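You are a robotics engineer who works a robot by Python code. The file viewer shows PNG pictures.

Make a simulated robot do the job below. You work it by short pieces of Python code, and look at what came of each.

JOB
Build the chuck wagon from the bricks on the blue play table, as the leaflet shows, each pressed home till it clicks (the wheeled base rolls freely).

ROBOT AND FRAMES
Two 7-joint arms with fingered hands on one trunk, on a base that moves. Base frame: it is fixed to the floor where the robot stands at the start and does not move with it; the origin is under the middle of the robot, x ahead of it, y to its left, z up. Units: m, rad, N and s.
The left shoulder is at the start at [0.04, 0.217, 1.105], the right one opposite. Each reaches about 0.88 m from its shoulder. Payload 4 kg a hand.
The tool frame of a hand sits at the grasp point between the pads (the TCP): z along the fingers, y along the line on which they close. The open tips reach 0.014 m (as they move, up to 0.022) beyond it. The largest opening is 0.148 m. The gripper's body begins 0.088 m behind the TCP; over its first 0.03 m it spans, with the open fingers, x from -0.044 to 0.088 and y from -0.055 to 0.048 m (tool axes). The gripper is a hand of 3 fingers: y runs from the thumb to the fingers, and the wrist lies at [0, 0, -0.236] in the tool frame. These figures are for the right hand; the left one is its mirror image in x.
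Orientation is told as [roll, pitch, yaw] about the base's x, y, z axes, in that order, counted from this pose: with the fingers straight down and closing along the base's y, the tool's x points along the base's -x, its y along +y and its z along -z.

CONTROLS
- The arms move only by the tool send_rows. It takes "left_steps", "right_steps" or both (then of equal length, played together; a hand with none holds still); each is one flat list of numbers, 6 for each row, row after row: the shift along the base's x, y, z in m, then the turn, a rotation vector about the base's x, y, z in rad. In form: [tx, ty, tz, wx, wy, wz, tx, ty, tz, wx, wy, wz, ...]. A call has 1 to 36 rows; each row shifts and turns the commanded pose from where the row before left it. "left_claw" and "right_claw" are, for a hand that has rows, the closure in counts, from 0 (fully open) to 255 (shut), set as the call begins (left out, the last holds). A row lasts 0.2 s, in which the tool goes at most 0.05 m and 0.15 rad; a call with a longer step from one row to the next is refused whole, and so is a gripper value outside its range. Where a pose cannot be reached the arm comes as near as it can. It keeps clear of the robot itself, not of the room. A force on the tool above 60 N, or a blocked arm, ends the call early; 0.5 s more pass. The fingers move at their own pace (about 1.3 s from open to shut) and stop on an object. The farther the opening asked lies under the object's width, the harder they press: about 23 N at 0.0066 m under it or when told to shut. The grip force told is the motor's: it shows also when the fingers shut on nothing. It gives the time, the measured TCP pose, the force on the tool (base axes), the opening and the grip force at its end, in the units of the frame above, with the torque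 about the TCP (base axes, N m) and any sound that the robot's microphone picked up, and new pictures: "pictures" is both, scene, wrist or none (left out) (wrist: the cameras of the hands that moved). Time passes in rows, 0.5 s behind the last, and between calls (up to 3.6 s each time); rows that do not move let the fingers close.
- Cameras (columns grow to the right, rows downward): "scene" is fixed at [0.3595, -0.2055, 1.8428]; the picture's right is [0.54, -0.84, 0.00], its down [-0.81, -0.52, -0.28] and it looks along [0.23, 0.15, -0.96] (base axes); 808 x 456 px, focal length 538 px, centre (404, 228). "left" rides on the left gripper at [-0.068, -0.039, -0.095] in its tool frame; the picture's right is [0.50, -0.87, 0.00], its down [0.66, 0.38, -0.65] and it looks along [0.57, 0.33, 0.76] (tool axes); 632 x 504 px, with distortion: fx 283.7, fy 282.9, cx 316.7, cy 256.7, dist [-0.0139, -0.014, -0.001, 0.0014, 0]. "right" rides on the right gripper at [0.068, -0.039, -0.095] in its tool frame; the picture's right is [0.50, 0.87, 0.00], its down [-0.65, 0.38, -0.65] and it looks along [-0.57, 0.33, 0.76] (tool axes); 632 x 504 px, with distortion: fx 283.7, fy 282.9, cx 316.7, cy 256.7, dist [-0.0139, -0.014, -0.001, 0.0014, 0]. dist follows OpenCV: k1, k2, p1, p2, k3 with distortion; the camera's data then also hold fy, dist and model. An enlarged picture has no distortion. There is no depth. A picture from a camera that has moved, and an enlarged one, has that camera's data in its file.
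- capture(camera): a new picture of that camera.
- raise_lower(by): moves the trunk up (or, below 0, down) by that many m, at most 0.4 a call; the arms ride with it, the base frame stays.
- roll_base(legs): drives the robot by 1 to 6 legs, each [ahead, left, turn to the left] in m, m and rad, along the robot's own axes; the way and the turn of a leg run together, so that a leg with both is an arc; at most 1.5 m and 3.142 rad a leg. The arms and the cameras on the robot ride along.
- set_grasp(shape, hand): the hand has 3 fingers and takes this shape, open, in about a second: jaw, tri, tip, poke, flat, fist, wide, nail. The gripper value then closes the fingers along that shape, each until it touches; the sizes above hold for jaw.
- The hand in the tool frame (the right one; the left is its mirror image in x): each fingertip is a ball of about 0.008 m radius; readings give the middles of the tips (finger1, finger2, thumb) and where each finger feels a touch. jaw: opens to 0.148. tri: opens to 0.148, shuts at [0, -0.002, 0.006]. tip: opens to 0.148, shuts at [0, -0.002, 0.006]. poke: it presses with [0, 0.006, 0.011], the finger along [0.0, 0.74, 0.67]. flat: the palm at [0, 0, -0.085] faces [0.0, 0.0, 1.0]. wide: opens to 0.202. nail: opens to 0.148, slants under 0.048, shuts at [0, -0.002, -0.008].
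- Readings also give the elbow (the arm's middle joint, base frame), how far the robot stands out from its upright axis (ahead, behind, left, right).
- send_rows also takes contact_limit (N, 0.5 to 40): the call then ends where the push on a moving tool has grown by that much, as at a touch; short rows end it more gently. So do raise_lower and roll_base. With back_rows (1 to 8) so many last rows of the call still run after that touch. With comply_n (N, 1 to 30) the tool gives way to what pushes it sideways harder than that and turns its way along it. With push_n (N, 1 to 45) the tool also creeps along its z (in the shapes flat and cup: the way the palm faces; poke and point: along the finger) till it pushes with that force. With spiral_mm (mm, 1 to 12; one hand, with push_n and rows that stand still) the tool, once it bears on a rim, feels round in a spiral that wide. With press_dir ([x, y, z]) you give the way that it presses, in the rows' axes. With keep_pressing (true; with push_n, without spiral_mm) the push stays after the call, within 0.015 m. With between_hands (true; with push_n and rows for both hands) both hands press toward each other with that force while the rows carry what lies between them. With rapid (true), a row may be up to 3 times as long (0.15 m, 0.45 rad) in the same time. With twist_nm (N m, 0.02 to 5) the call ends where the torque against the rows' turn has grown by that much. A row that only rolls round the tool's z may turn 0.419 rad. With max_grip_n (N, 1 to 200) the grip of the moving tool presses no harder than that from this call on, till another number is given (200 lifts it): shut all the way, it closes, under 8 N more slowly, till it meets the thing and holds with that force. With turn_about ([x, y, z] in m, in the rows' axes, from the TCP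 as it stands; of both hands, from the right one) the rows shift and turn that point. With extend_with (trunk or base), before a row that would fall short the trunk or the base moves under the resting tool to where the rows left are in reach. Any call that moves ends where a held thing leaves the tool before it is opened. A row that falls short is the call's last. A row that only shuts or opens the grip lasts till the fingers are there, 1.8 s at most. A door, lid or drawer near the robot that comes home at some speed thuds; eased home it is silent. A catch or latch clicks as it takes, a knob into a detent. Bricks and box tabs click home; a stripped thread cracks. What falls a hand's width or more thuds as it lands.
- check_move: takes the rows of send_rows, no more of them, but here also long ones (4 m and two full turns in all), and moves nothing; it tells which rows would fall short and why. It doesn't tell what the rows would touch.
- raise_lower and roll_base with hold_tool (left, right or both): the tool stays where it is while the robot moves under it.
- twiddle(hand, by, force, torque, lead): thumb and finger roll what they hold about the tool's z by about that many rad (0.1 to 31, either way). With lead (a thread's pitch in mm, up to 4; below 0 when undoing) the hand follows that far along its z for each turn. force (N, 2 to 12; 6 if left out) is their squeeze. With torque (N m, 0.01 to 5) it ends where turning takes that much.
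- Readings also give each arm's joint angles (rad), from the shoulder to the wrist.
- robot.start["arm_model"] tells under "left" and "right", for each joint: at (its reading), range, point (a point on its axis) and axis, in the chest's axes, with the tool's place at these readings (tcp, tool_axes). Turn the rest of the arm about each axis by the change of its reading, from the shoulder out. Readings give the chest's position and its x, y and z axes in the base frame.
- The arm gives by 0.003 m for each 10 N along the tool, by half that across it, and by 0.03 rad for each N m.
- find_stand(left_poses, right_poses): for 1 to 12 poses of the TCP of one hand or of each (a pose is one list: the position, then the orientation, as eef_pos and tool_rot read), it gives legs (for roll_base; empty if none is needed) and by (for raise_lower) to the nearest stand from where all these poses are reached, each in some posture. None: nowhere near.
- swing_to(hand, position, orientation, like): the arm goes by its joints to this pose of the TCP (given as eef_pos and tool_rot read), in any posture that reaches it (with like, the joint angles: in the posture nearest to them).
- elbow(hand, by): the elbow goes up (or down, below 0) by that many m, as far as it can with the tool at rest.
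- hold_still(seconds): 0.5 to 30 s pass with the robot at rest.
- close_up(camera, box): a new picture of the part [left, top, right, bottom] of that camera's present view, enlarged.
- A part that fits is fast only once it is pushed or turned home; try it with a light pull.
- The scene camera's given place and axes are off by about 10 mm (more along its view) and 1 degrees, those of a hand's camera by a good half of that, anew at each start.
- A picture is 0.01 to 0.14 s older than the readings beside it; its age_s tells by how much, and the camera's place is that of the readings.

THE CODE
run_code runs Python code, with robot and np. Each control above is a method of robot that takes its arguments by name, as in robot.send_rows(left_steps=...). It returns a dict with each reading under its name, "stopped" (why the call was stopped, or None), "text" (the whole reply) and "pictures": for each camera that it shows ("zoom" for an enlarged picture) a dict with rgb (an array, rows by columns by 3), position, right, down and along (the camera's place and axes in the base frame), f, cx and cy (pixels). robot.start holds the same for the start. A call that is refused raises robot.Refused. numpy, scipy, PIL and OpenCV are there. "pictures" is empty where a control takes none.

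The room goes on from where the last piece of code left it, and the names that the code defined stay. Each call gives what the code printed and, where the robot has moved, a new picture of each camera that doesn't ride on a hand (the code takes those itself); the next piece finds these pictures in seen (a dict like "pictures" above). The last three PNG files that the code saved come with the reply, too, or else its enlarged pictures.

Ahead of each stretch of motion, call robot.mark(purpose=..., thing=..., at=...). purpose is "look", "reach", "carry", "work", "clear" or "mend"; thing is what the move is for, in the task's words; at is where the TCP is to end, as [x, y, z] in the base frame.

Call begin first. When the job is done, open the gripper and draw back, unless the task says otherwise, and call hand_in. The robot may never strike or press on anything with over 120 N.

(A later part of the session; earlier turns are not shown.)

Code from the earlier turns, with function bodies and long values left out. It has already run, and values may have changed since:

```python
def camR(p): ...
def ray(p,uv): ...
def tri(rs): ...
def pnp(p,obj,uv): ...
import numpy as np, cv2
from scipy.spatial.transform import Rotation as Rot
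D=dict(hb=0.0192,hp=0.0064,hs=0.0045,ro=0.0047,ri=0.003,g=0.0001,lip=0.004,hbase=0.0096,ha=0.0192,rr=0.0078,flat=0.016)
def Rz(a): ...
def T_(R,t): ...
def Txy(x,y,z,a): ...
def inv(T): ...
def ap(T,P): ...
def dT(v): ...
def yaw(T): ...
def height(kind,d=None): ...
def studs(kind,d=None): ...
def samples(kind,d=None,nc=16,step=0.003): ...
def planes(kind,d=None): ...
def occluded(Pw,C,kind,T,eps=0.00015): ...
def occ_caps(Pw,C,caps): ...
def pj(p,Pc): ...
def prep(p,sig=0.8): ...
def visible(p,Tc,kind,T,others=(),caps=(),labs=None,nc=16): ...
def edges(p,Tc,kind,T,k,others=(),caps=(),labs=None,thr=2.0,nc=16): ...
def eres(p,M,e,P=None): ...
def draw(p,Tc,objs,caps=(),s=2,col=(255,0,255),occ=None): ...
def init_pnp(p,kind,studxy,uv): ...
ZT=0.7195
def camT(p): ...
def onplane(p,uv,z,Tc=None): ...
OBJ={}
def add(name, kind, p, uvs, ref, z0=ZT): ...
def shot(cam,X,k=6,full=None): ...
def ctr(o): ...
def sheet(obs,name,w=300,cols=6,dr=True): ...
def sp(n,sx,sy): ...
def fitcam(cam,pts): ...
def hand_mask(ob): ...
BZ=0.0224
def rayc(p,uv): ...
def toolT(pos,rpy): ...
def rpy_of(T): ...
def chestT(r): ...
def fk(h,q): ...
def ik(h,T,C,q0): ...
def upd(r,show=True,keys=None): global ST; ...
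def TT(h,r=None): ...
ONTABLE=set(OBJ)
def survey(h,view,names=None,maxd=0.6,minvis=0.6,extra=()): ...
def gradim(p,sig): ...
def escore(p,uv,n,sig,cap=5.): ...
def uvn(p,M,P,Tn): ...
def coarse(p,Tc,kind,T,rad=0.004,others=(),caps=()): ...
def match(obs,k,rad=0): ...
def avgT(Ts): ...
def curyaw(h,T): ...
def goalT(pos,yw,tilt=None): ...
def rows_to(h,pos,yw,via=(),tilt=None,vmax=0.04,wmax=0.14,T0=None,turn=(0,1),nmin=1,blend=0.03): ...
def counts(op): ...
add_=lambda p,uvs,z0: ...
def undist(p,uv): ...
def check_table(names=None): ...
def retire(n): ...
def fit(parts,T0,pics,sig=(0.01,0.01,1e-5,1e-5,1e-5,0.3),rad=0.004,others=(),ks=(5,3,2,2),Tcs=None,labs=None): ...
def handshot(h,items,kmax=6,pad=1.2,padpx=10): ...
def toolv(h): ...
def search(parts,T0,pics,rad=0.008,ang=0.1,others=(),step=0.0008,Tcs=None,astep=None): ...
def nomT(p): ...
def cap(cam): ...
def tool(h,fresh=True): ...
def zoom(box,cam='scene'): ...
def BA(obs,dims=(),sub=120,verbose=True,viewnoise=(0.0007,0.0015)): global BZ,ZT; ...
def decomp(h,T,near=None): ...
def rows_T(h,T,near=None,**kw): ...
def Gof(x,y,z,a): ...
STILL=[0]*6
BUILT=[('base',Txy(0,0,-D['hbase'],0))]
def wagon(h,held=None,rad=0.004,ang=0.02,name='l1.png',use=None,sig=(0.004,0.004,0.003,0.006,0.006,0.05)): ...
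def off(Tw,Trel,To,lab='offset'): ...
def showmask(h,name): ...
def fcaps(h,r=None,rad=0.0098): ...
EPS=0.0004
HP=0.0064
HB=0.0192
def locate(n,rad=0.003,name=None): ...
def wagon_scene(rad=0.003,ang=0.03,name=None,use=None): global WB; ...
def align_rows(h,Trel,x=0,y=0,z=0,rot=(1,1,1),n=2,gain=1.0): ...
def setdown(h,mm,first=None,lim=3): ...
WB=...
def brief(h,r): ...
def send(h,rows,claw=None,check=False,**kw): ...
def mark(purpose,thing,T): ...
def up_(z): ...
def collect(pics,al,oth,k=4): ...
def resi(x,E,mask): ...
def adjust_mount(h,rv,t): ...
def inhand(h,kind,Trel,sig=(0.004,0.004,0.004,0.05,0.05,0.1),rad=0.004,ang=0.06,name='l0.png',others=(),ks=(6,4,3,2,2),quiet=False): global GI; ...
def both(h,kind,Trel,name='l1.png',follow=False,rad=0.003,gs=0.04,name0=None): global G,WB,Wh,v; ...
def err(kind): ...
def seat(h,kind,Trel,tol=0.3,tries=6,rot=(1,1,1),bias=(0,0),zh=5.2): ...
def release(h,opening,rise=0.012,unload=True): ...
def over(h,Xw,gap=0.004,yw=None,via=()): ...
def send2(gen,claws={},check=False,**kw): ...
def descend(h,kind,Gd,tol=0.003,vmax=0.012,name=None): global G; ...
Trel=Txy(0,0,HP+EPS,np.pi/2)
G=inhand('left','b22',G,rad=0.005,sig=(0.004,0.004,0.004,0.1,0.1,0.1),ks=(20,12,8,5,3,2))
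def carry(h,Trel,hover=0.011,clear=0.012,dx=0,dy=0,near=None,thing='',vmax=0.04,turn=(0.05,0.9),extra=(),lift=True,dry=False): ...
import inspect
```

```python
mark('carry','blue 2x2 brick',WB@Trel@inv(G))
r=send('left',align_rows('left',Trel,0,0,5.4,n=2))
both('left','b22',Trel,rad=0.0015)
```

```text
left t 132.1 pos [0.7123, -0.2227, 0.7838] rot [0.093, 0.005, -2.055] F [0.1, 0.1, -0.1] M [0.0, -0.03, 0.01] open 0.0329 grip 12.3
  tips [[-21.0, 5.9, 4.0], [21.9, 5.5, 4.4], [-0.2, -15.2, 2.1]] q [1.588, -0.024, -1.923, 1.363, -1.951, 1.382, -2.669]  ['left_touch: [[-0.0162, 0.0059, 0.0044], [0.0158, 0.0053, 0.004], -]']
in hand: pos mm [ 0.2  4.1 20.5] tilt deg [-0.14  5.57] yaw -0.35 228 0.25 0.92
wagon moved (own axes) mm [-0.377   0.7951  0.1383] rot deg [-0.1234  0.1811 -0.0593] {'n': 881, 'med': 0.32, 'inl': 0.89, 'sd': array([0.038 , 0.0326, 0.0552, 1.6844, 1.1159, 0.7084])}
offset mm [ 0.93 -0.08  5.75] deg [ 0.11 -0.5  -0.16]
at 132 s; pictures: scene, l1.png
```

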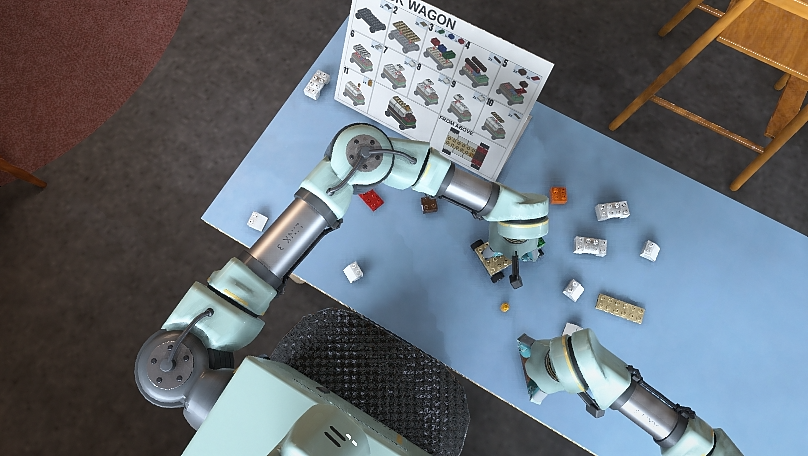

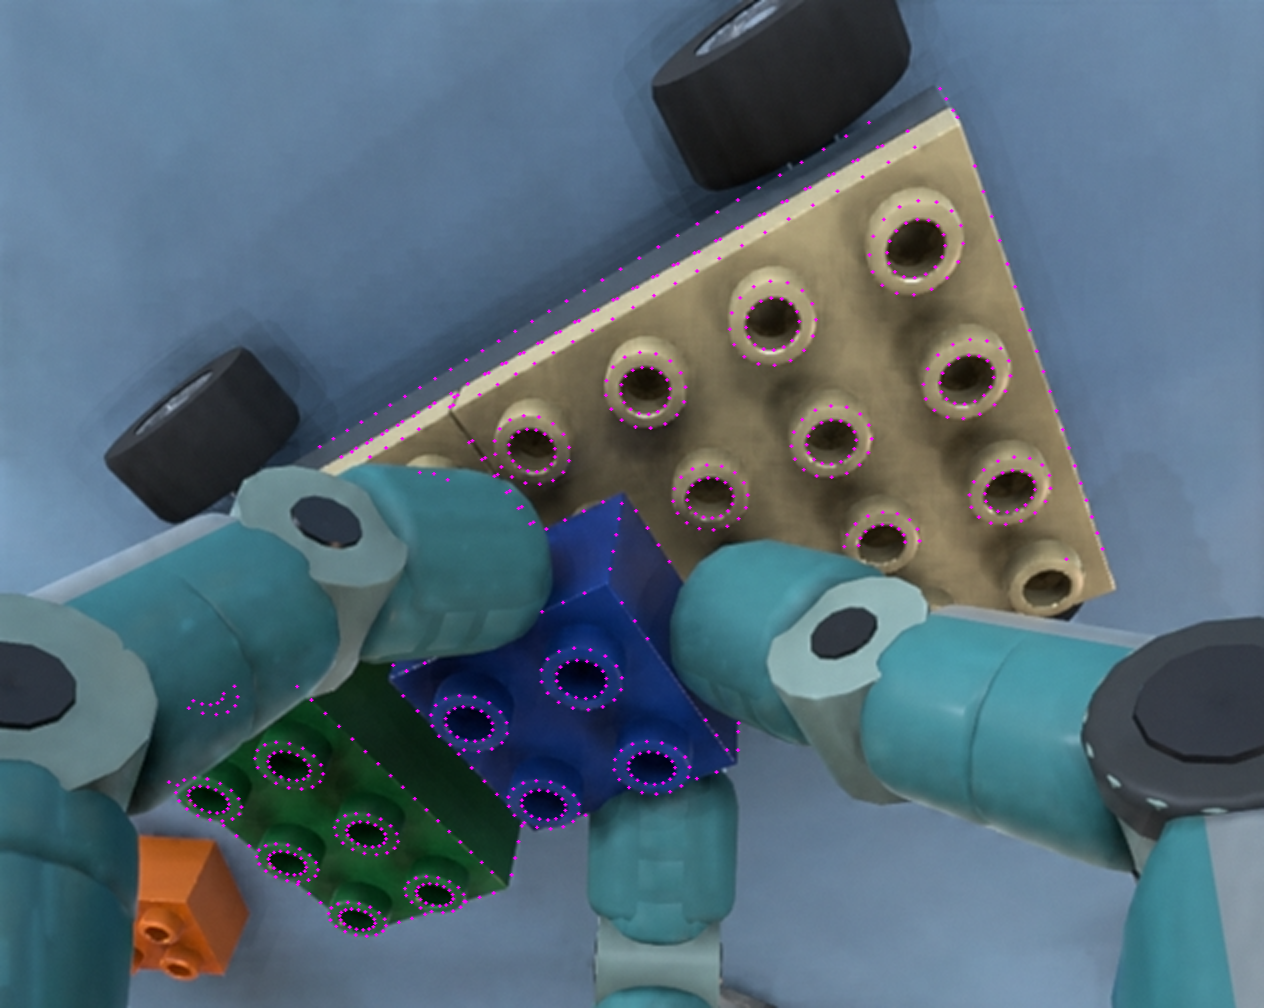

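```python
r=send('left',align_rows('left',Trel,0,0,4.7,rot=(0,0,0),n=1,gain=0.9))
both('left','b22',Trel,rad=0.0015,name=None)
if err('b22')<0.5:
    r=send('left',align_rows('left',Trel,0,0,2.6,rot=(0,0,0),n=3,gain=0.5),contact_limit=4)
    both('left','b22',Trel,rad=0.0015)
```

```text
left t 132.6 pos [0.7113, -0.2237, 0.7816] rot [0.091, 0.005, -2.055] F [-0.1, -0.4, -0.4] M [0.0, -0.01, 0.0] open 0.0329 grip 11.9
  tips [[-21.0, 5.9, 4.0], [21.9, 5.5, 4.4], [-0.2, -15.2, 2.1]] q [1.587, -0.028, -1.925, 1.36, -1.951, 1.382, -2.669]  ['left_touch: [[-0.0157, 0.0061, 0.0043], [0.0157, 0.0061, 0.0042], -]']
in hand: pos mm [ 0.1  4.1 20.5] tilt deg [-0.13  5.59] yaw -0.38 227 0.27 0.93
wagon moved (own axes) mm [ 0.0017 -1.0284 -0.9697] rot deg [-0.1119  0.1141 -0.0211] {'n': 871, 'med': 0.31, 'inl': 0.91, 'sd': array([0.0375, 0.0326, 0.0537, 1.6475, 1.0852, 0.6994])}
offset mm [0.33 0.02 4.23] deg [ 0.24 -0.53 -0.16]
left t 133.6 pos [0.7117, -0.2235, 0.7813] rot [0.093, 0.005, -2.055] F [-0.2, -0.1, 2.5] M [-0.03, 0.0, 0.02] open 0.0329 grip 11.8
  tips [[-21.0, 5.9, 4.0], [21.9, 5.5, 4.4], [-0.2, -15.2, 2.1]] q [1.585, -0.028, -1.925, 1.361, -1.955, 1.379, -2.665]  ['left_touch: [[-0.0158, 0.0058, 0.0035], [0.0158, 0.0057, 0.0037], -]']
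in hand: pos mm [ 0.3  4.3 20.2] tilt deg [-0.26  4.91] yaw -0.4 228 0.27 0.91
wagon moved (own axes) mm [0.4922 0.53   0.9645] rot deg [-0.0533  0.1102  0.0336] {'n': 864, 'med': 0.3, 'inl': 0.9, 'sd': array([0.0388, 0.0332, 0.0545, 1.6571, 1.0874, 0.7219])}
offset mm [-0.03 -0.02  3.37] deg [-0.53 -0.64 -0.1 ]
at 134 s; pictures: scene, l1.png
```

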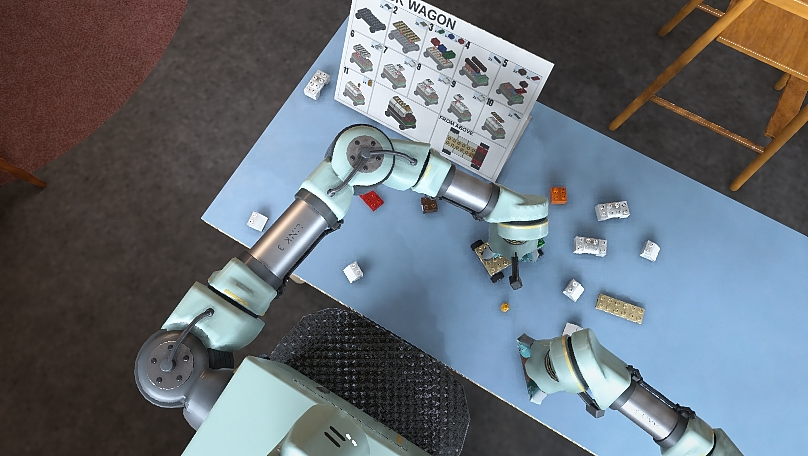

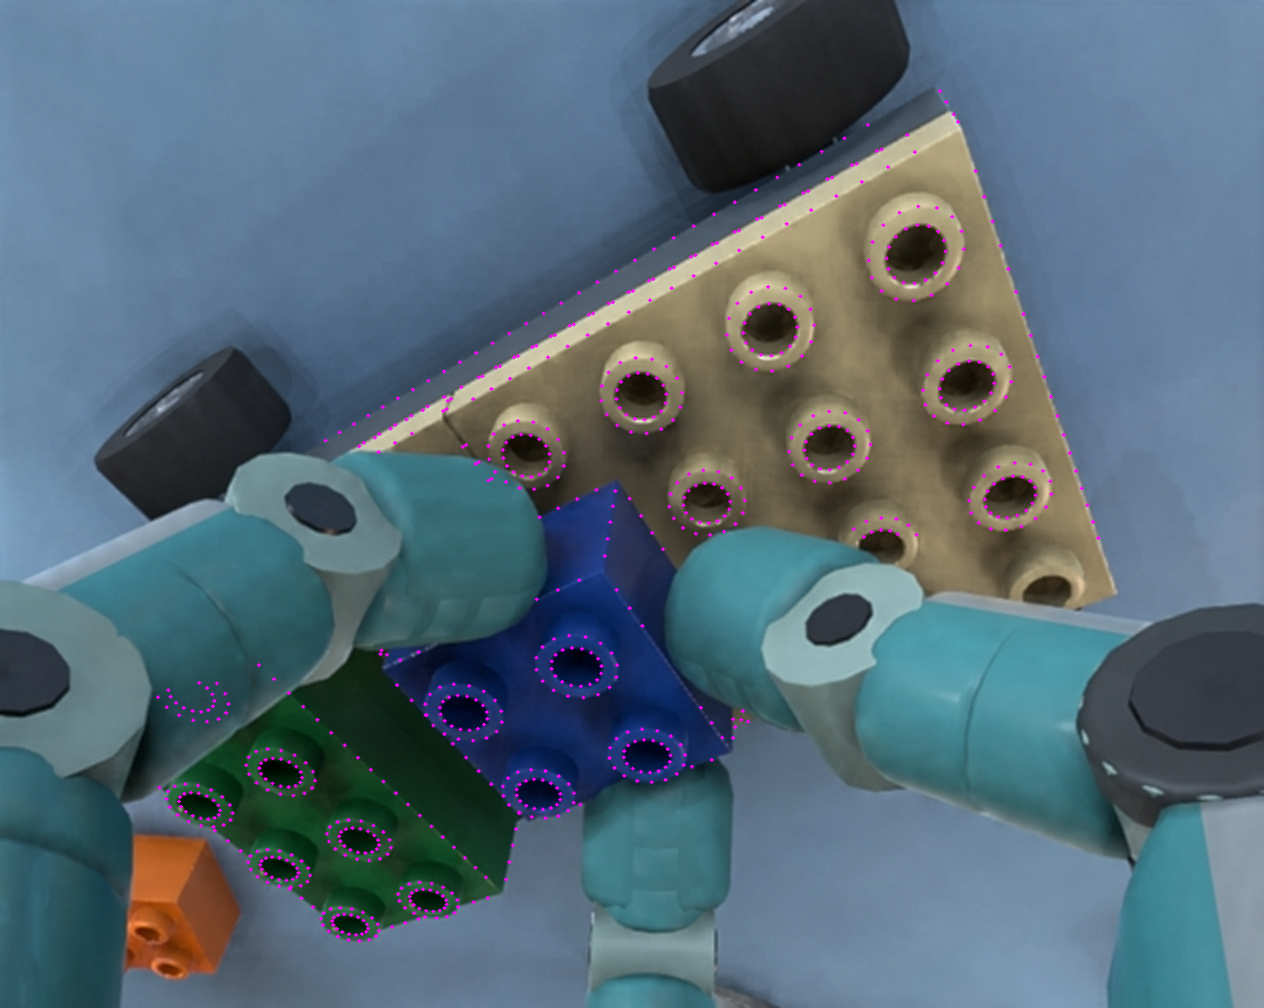

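```python
mark('work','blue 2x2 brick',WB@Trel@inv(G))
r=send('left',[STILL]*8,push_n=15,press_dir=[0,0,-1])
both('left','b22',Trel,rad=0.003)
```

```text
left t 135.5 pos [0.7106, -0.2251, 0.776] rot [0.098, 0.006, -2.052] F [0.7, 0.9, 12.7] M [-0.02, -0.09, 0.01] open 0.0335 grip 12.2
  tips [[-20.4, 6.5, 2.8], [21.0, 5.8, 2.9], [-0.2, -15.2, 2.1]] q [1.571, -0.031, -1.93, 1.353, -1.962, 1.367, -2.662]  ['left_touch: [[-0.0147, 0.0058, 0.0037], [0.0155, 0.0056, 0.0029], [-0.0012, -0.0078, 0.0027]]']
in hand: pos mm [ 0.4  5.4 16.4] tilt deg [ 0.22 -0.52] yaw -0.39 237 0.33 0.93
wagon moved (own axes) mm [ 0.7804 -1.0663 -0.1007] rot deg [-0.1251  0.1325  0.0388] {'n': 817, 'med': 0.34, 'inl': 0.88, 'sd': array([0.0412, 0.034 , 0.0556, 1.6661, 1.0779, 0.733 ])}
offset mm [-0.03 -0.11  1.6 ] deg [-6.24 -0.17 -0.14]
at 136 s; pictures: scene, l1.png
```

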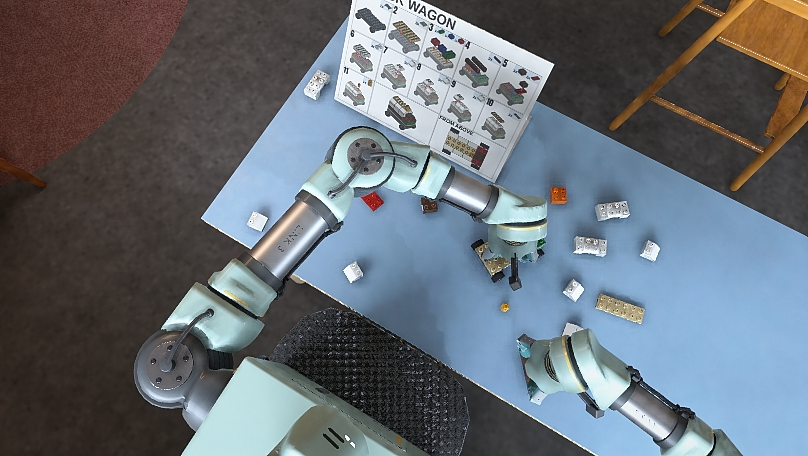

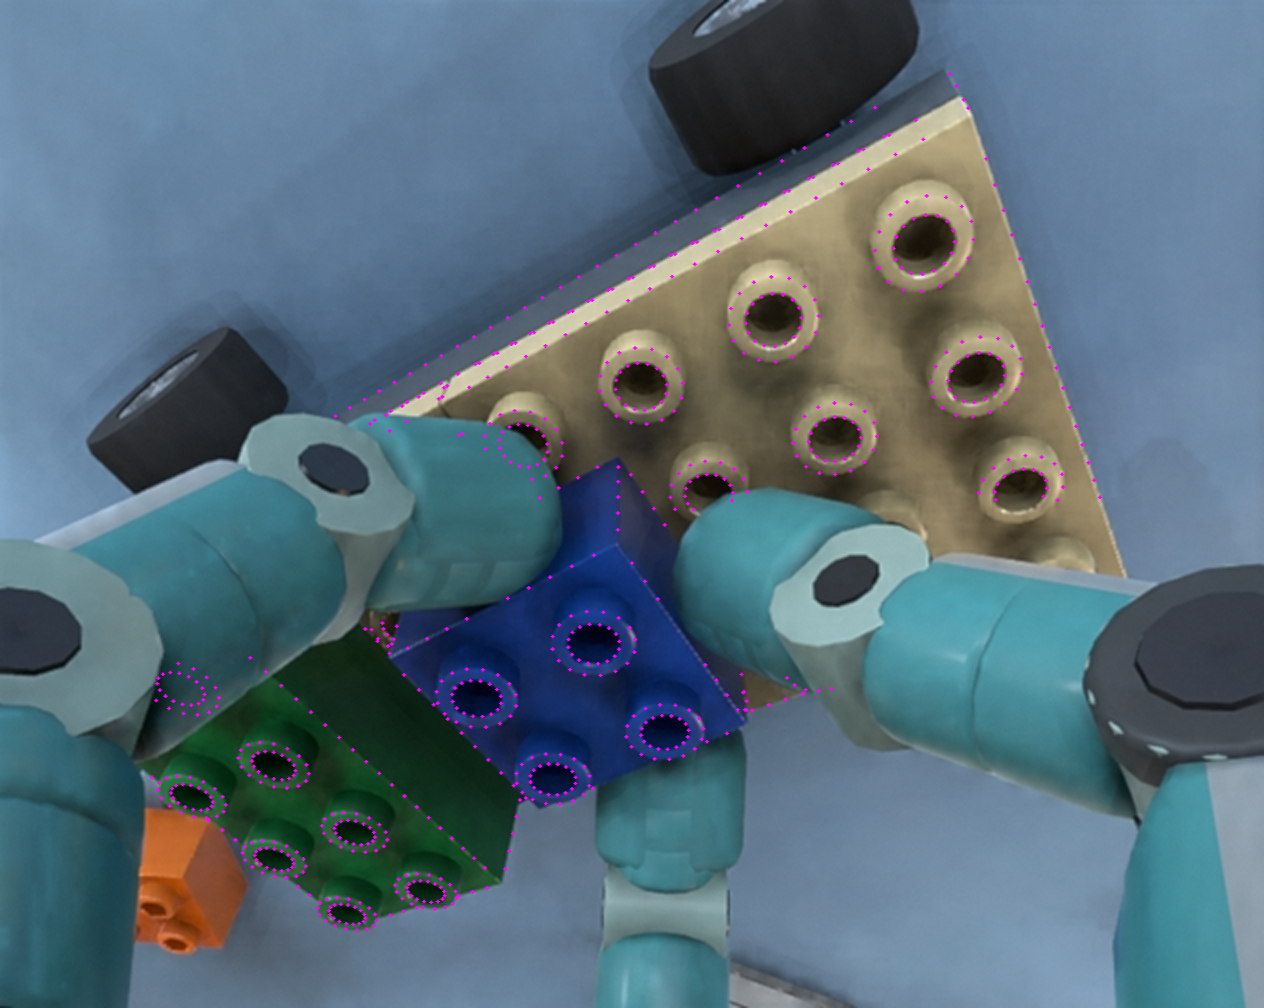

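```python
r=send('left',[STILL]*7,claw=counts(0.018),max_grip_n=22,push_n=19,press_dir=[0,0,-1])
both('left','b22',Trel,rad=0.003)
```

```text
left t 137.5 pos [0.712, -0.2242, 0.7732] rot [0.099, 0.006, -2.053] F [1.1, 1.4, 19.6] M [0.02, -0.11, -0.03] open 0.035 grip 22.0
  tips [[-20.1, 5.1, 1.6], [21.2, 5.4, 1.9], [0.1, -12.9, 0.2]] q [1.567, -0.035, -1.934, 1.342, -1.962, 1.363, -2.663]  ['left_touch: [[-0.0155, 0.0039, 0.0033], [0.0164, 0.0039, 0.0044], [-0.0012, -0.0094, 0.0014]]']
in hand: pos mm [ 0.4  5.2 14.8] tilt deg [0.25 0.53] yaw -0.44 236 0.34 0.89
wagon moved (own axes) mm [ 0.5455  0.617  -0.3984] rot deg [-0.0991  0.1221  0.0146] {'n': 799, 'med': 0.38, 'inl': 0.87, 'sd': array([0.0409, 0.0358, 0.0546, 1.6951, 1.0943, 0.756 ])}
offset mm [-0.   -0.15  1.3 ] deg [-5.29 -0.19 -0.12]
at 138 s; pictures: scene, l1.png
```

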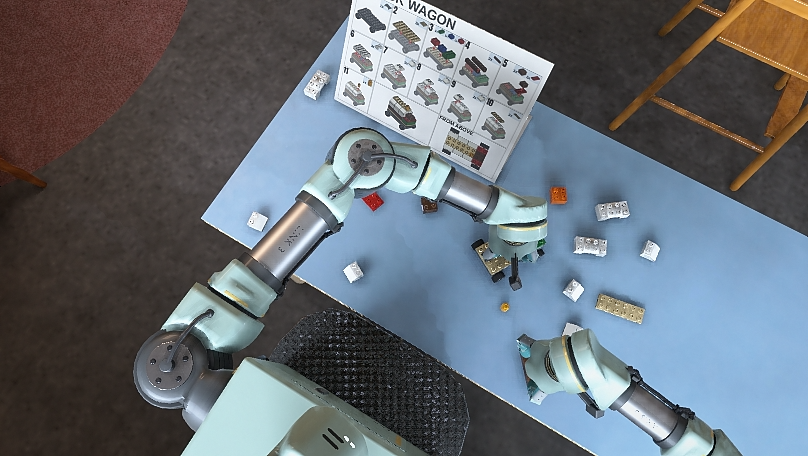

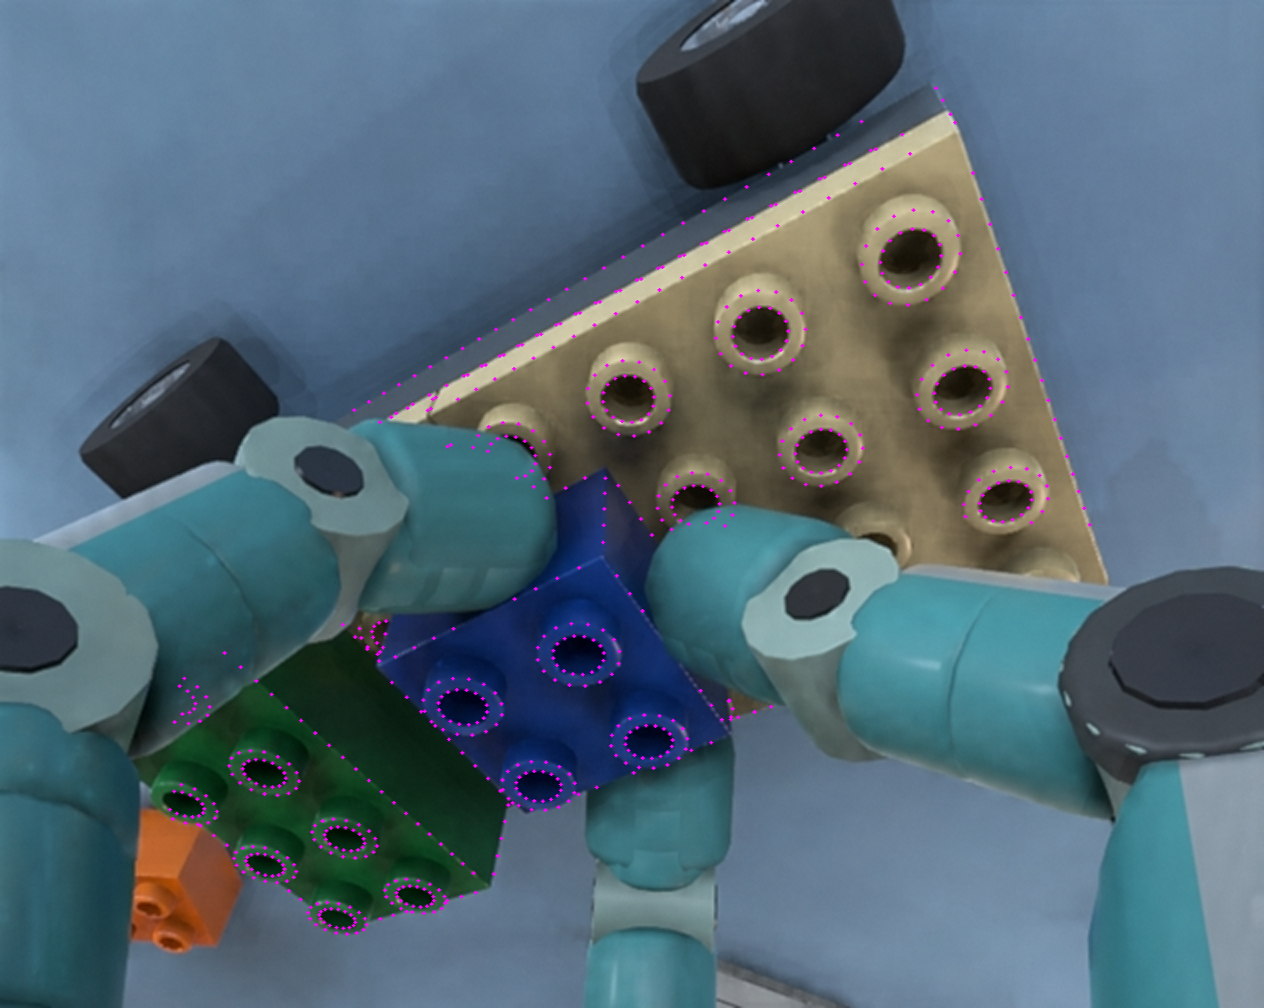

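```python
mark('work','blue 2x2 brick',ap(WB,[0.004,0,HP+HB+0.0041+0.0148]))
r=send('left',[[0,0,0.005,0,0,0],[0,0,0.004,0,0,0]],claw=counts(0.05))
Gb=inv(toolv('left'))@WB@Trel@T_(Rot.from_rotvec([np.radians(-5.3),0,0]).as_matrix(),[0,0,0.0013])
G=Gb;both('left','b22',Trel,rad=0.004)
print(ap(inv(WB),toolv('left')[:3,3]))
```

```text
left t 138.5 pos [0.7116, -0.2247, 0.7752] rot [0.092, 0.005, -2.055] F [0.2, 0.2, 9.9] M [0.12, 0.23, 0.0] open 0.0494 grip 0.1
  tips [[-27.9, 14.1, 4.7], [28.5, 12.9, 5.6], [-0.3, -26.1, 3.1]] q [1.576, -0.033, -1.932, 1.351, -1.953, 1.372, -2.669]  ['left_touch: [-, -, [-0.0014, -0.0281, 0.0114]]']
in hand: pos mm [ 1.2  2.8 20. ] tilt deg [0.04 1.46] yaw -0.71 135 0.45 0.84
wagon moved (own axes) mm [-2.0071  0.2077 -2.7767] rot deg [-0.011  -0.1537  0.007 ] {'n': 732, 'med': 0.38, 'inl': 0.84, 'sd': array([0.0516, 0.0362, 0.0683, 1.8101, 1.5011, 0.9434])}
offset mm [0.31 0.29 2.19] deg [-3.6  -0.23  0.06]
[-0.005  -0.0009  0.0286]
at 139 s; pictures: scene, l1.png
```

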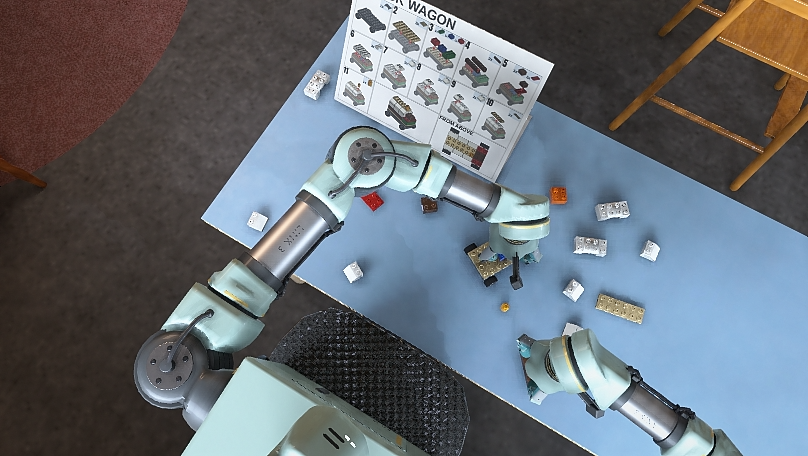

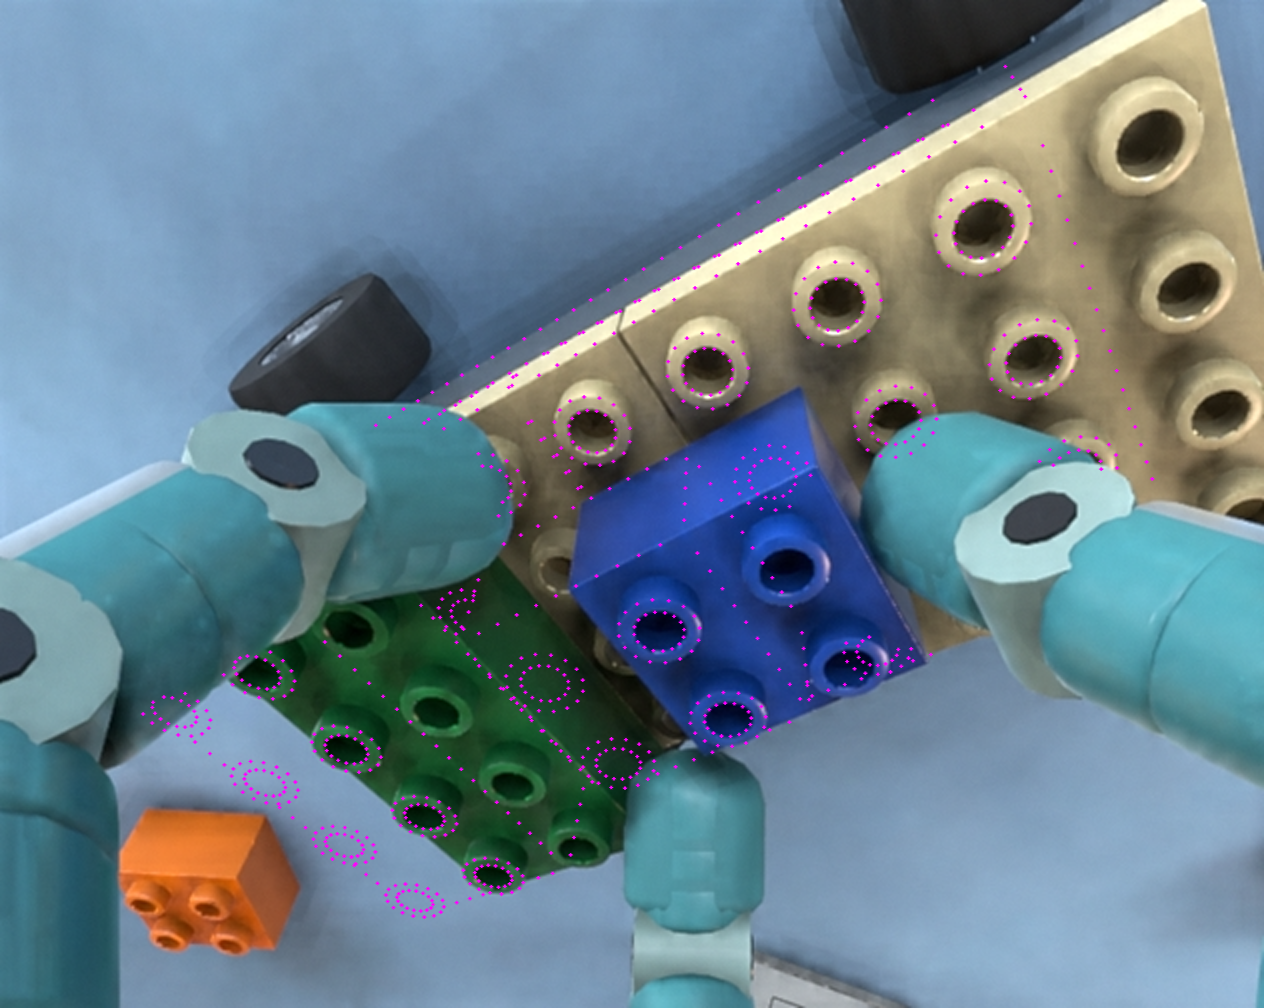

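```python
WB=WB@Txy(-0.016,0,0,0)
r=send('left',[[0,0,0.006,0,0,0],[0,0,0.009,0,0,0],[0,0,0.007,0,0,0]])
WB=Txy(WB[0,3],WB[1,3],ZT+BZ+D['hbase'],yaw(WB))
G=inv(toolv('left'))@WB@Trel@T_(Rot.from_rotvec([np.radians(-5.3),0,0]).as_matrix(),[0,0,0.0013])
both('left','b22',Trel,rad=0.005)
print(ap(inv(WB),toolv('left')[:3,3]),WB[:3,3],np.degrees(yaw(WB)))
```

```text
left t 140.3 pos [0.7105, -0.2235, 0.7949] rot [0.091, 0.005, -2.055] F [0.4, 0.2, 0.4] M [0.04, 0.02, 0.01] open 0.0493 grip 0.0
  tips [[-28.8, 16.8, 5.3], [28.9, 17.4, 5.9], [0.5, -32.3, 6.0]] q [1.614, -0.024, -1.92, 1.377, -1.934, 1.393, -2.669]  []
in hand: pos mm [  0.8 -10.2  35.6] tilt deg [0.3 0. ] yaw -0.45 251 0.35 0.96
wagon moved (own axes) mm [ 2.3228 -0.2263  0.6893] rot deg [-0.0278  0.0906 -0.0776] {'n': 1151, 'med': 0.28, 'inl': 0.91, 'sd': array([0.0283, 0.0275, 0.047 , 1.441 , 1.1356, 0.615 ])}
offset mm [ 0.14 -0.3   1.08] deg [-5.33  0.07 -0.11]
[ 0.0072 -0.0008  0.0443] [ 0.7034 -0.2193  0.7512] -27.178861648685775
at 140 s; pictures: scene, l1.png
```

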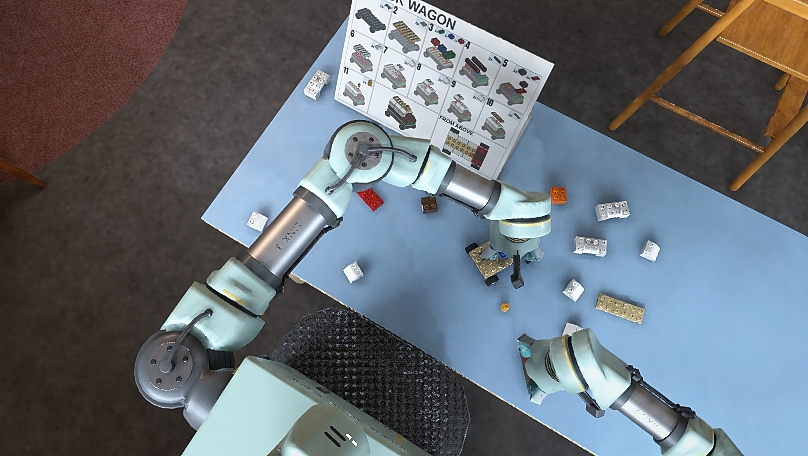

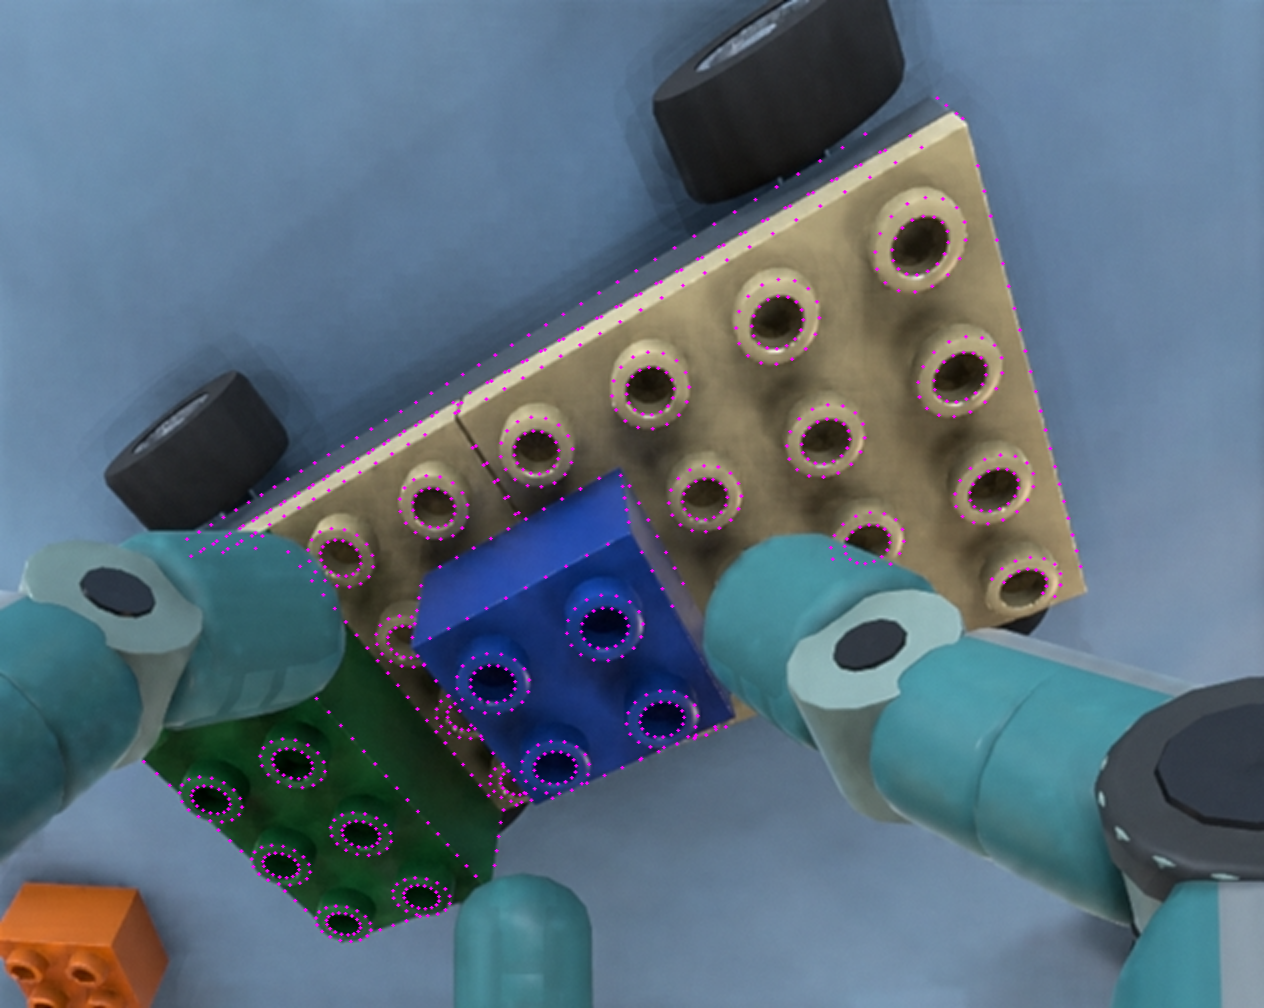

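```python
mark('work','blue 2x2 brick',ap(WB,[0.003,0,0.0445]))
pos=ap(WB,[0.003,0,0.0315])+up_(0.0148+0.003)
rows=list(rows_to('left',pos,curyaw('left',toolv('left')),vmax=0.004,nmin=2,via=[toolv('left')[:3,3]+up_(0.004)]))
r=send('left',rows+[STILL]*2,claw=255,max_grip_n=15)
Wh=wagon('left',use=BUILT,rad=0.003,name='l1.png');WB=Txy(*Wh[:3,3],yaw(Wh))
print(ap(inv(WB),toolv('left')[:3,3]))
```

```text
left t 141.8 pos [0.7065, -0.22, 0.8015] rot [-0.005, 0.001, -2.054] F [-0.3, 0.7, -0.7] M [-0.01, 0.0, 0.01] open 0.0093 grip 0.0
  tips [[-13.1, 7.1, 6.5], [10.6, 6.9, 6.3], [0.2, -12.8, 6.5]] q [1.621, -0.058, -1.925, 1.278, -1.843, 1.478, -2.801]  []
wagon moved (own axes) mm [-0.3833  0.7376  0.8312] rot deg [0.007  0.167  0.0566] {'n': 1237, 'med': 0.26, 'inl': 0.89, 'sd': array([0.0263, 0.0285, 0.0516, 1.5446, 1.3027, 0.584 ])}
[0.0032 0.0007 0.0492]
at 142 s; pictures: scene, l1.png
```

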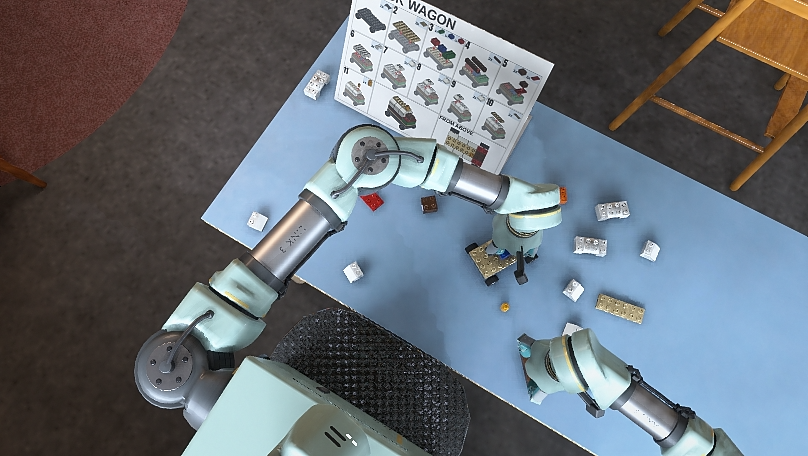

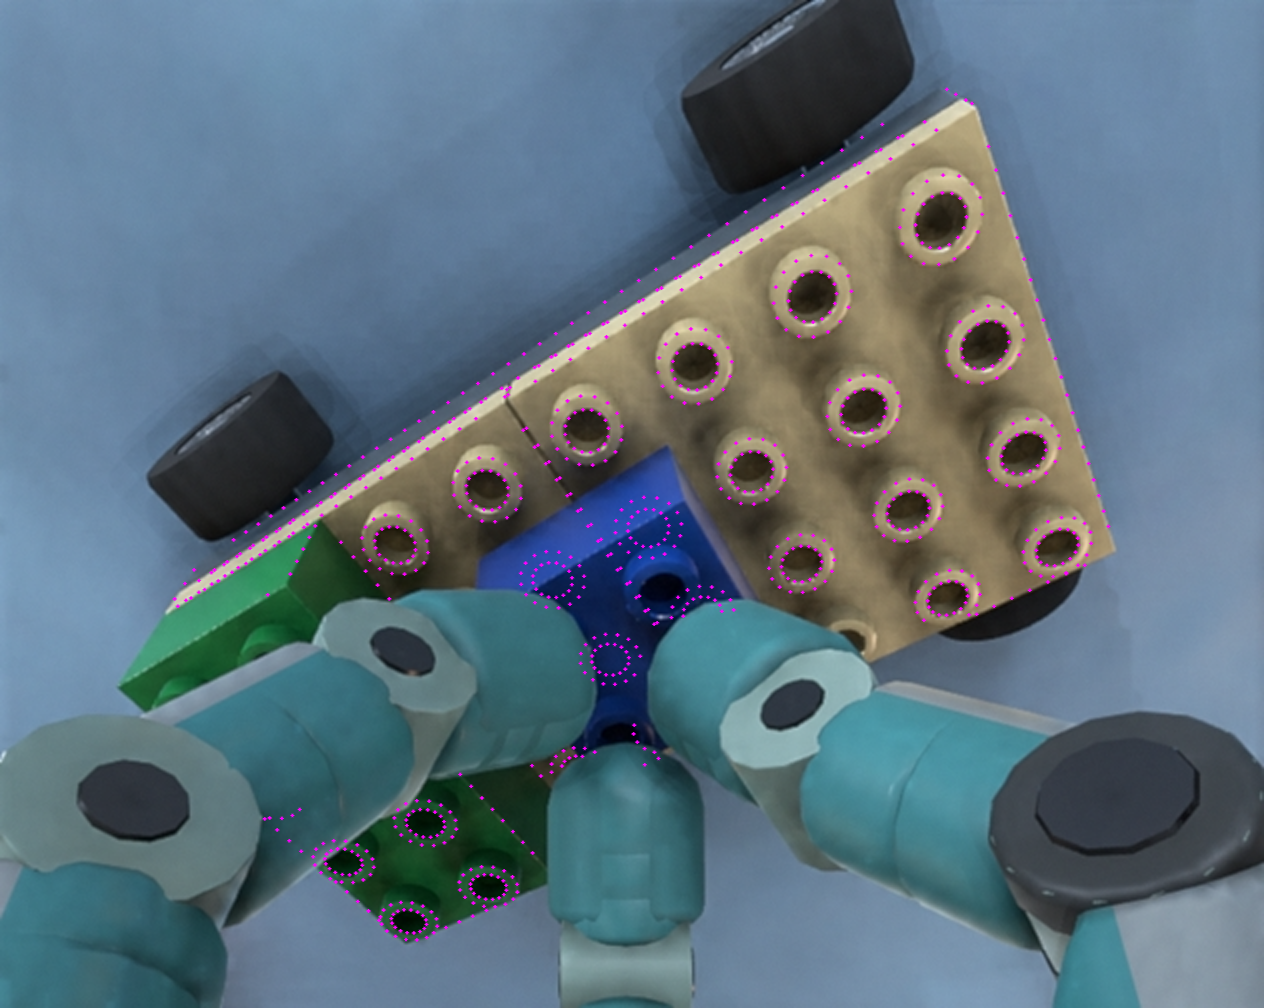

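```python
r=send('left',[STILL]*9,push_n=22,press_dir=[0,0,-1])
G=inv(toolv('left'))@WB@Trel
both('left','b22',Trel,rad=0.003)
```

```text
left t 144.0 pos [0.7097, -0.2207, 0.7962] rot [0.009, 0.007, -2.046] F [2.0, 3.5, 22.6] M [0.08, -0.07, -0.04] open 0.0001 grip 15.1
  tips [[-6.1, 2.3, 6.5], [4.4, 4.1, 4.9], [-0.3, -5.6, 5.9]] q [1.611, -0.065, -1.93, 1.262, -1.852, 1.464, -2.796]  ['heard: click']
in hand: pos mm [-2.4 -7.7 37.6] tilt deg [0.4  0.57] yaw -0.33 76 0.5 0.86
wagon moved (own axes) mm [-1.2609 -0.5408 -0.9237] rot deg [0.0239 0.1702 0.058 ] {'n': 1034, 'med': 0.24, 'inl': 0.92, 'sd': array([0.0246, 0.0305, 0.058 , 1.5238, 1.3409, 0.598 ])}
offset mm [-0.1   0.09  0.18] deg [-0.12  0.1   0.08]
at 144 s; pictures: scene, l1.png
```

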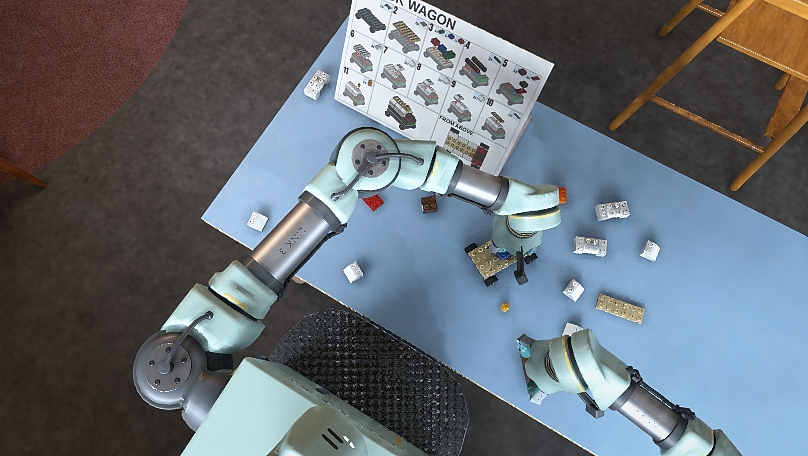

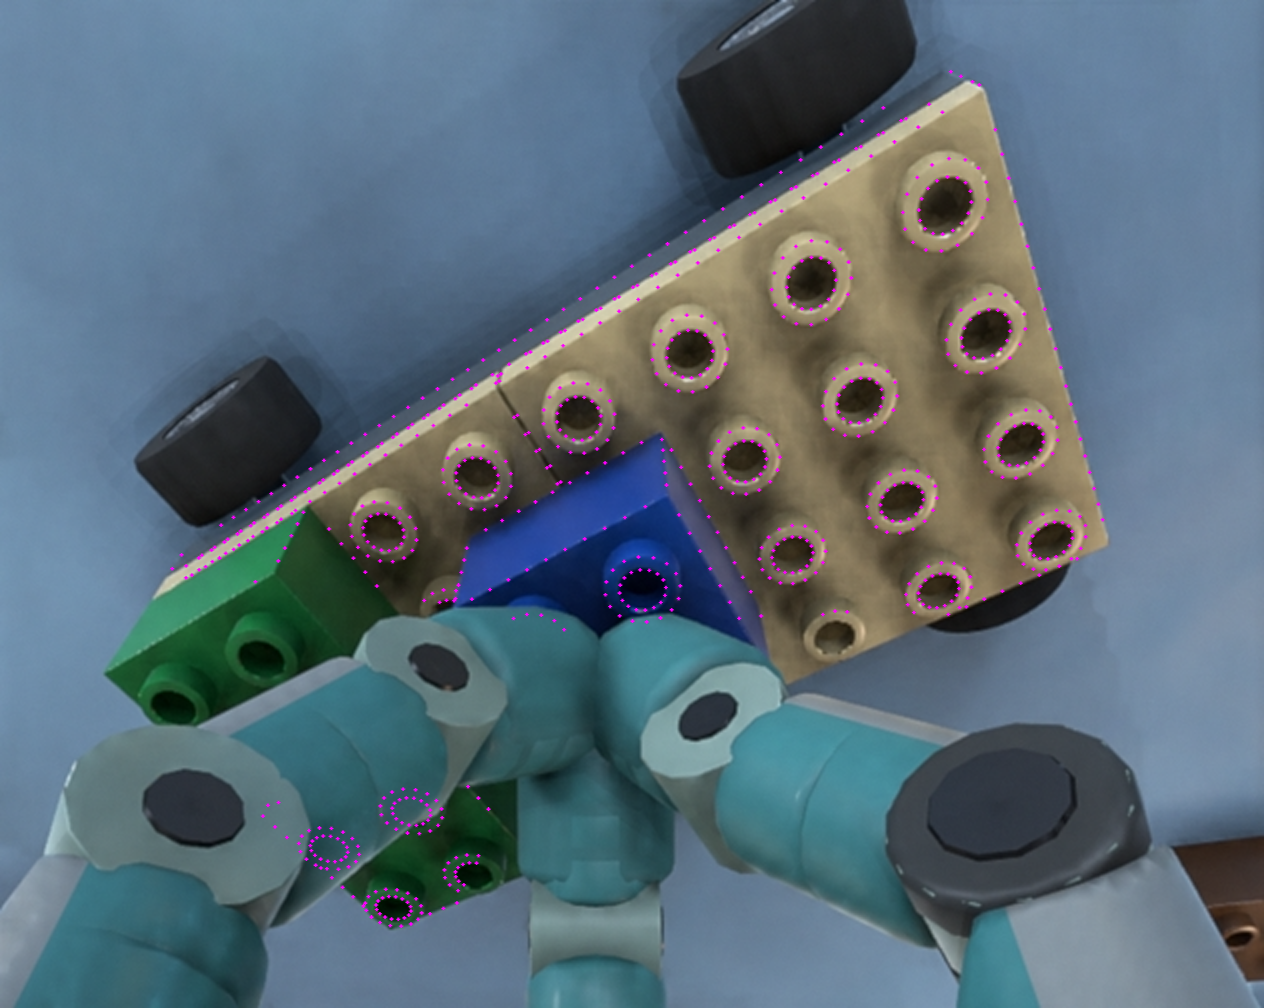

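```python
BUILT.append(('b22',Trel));ONTABLE.discard('blue')
A=adjust_mount('left',[0,0,0],[0,0.0018,0])
def reach(h,name,Gd,near,hover=0.03,opening=0.05,thing='',via=(),zc_=None,T=None,claw_kw={},dry=False,turn=(0.05,0.9),rad=0.006):
    global G
    o=OBJ[name];T=o['T'] if T is None else T
    Tg=T@inv(Gd);Th=Tg.copy();Th[2,3]+=hover;T0=toolv(h)
    z=max(T0[2,3]+0.012,Th[2,3]+0.015) if zc_ is None else zc_
    u=Th[:3,3]-T0[:3,3];u[2]=0;L=np.linalg.norm(u);u/=L
    vv=[np.r_[T0[:2,3]+0.015*u[:2],z]]+list(via)+[np.r_[Th[:2,3]-min(0.03,L/3)*u[:2],max(Th[2,3]+0.015,z if L<0.16 else 0)]]
    rows=rows_T(h,Th,near=np.radians(near),via=vv,turn=turn)
    print('goal',decomp(h,Th,np.radians(near))[0],np.degrees(decomp(h,Th,np.radians(near))[1]),len(rows))
    assert send(h,rows,check=True)
    if dry: return rows
    mark('reach',thing,Tg);r=send(h,rows,claw=counts(opening),**claw_kw)
    G=inhand(h,o['kind'],inv(toolv(h))@T,rad=rad,ang=0.08)
    return r
mark('clear','blue 2x2 brick',toolv('left')[:3,3]+up_(0.012))
r=send('left',[[0,0,0.008,0,0,0],[0,0,0.012,0,0,0]])
print(np.degrees(yaw(OBJ['red']['T'])))
Gd=Gof(0.3,2,21.5,-90)
for k in range(4):
    T=OBJ['red']['T']@Txy(0,0,0,k*np.pi/2);print(k,np.degrees(decomp('left',T@inv(Gd),np.radians(-36))[1]))
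```

```text
left t 145.0 pos [0.7066, -0.2202, 0.8049] rot [0.003, -0.003, -2.05] F [0.4, -0.6, -0.3] M [0.02, 0.0, -0.01] open 0.0001 grip 14.4
  tips [[-6.1, 2.3, 6.5], [4.6, 2.5, 5.6], [-0.3, -5.6, 5.9]] q [1.632, -0.054, -1.922, 1.292, -1.84, 1.475, -2.786]  []
-35.92914876176914
0 54.07085123823086
1 -215.92914876176914
2 -125.92914876176916
3 -35.92914876176915
at 145 s; pictures: scene
```

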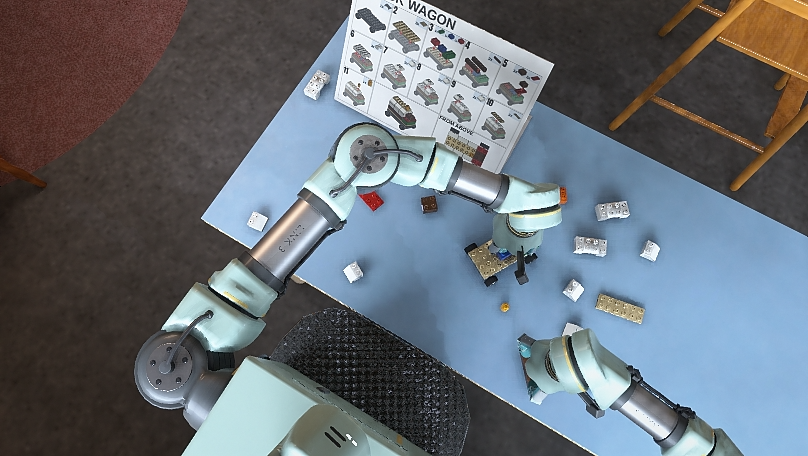

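```python
OBJ['red']['T']=OBJ['red']['T']@Txy(0,0,0,3*np.pi/2)
r=reach('left','red',Gd,-36,hover=0.03,opening=0.052,thing='red 2x2 brick',zc_=0.825)
print(r['left_elbow'])
```

```text
goal [0.76   0.1785 0.7703] -35.92914876176915 15
left t 149.2 pos [0.7604, 0.1768, 0.7688] rot [-0.002, -0.002, -0.632] F [0.4, -0.2, 0.2] M [0.04, -0.02, 0.0] open 0.0525 grip 0.2
  tips [[-29.2, 16.9, 6.1], [28.5, 16.8, 5.2], [-0.3, -33.7, 6.5]] q [1.593, 0.695, -1.962, 1.29, -1.855, 1.435, -2.096]  []
in hand: pos mm [ 1.4  3.6 49.8] tilt deg [-0.09 -0.12] yaw -90.27 260 0.36 0.89
[0.5159, 0.2816, 1.1]
at 149 s; pictures: scene, l0.png
```

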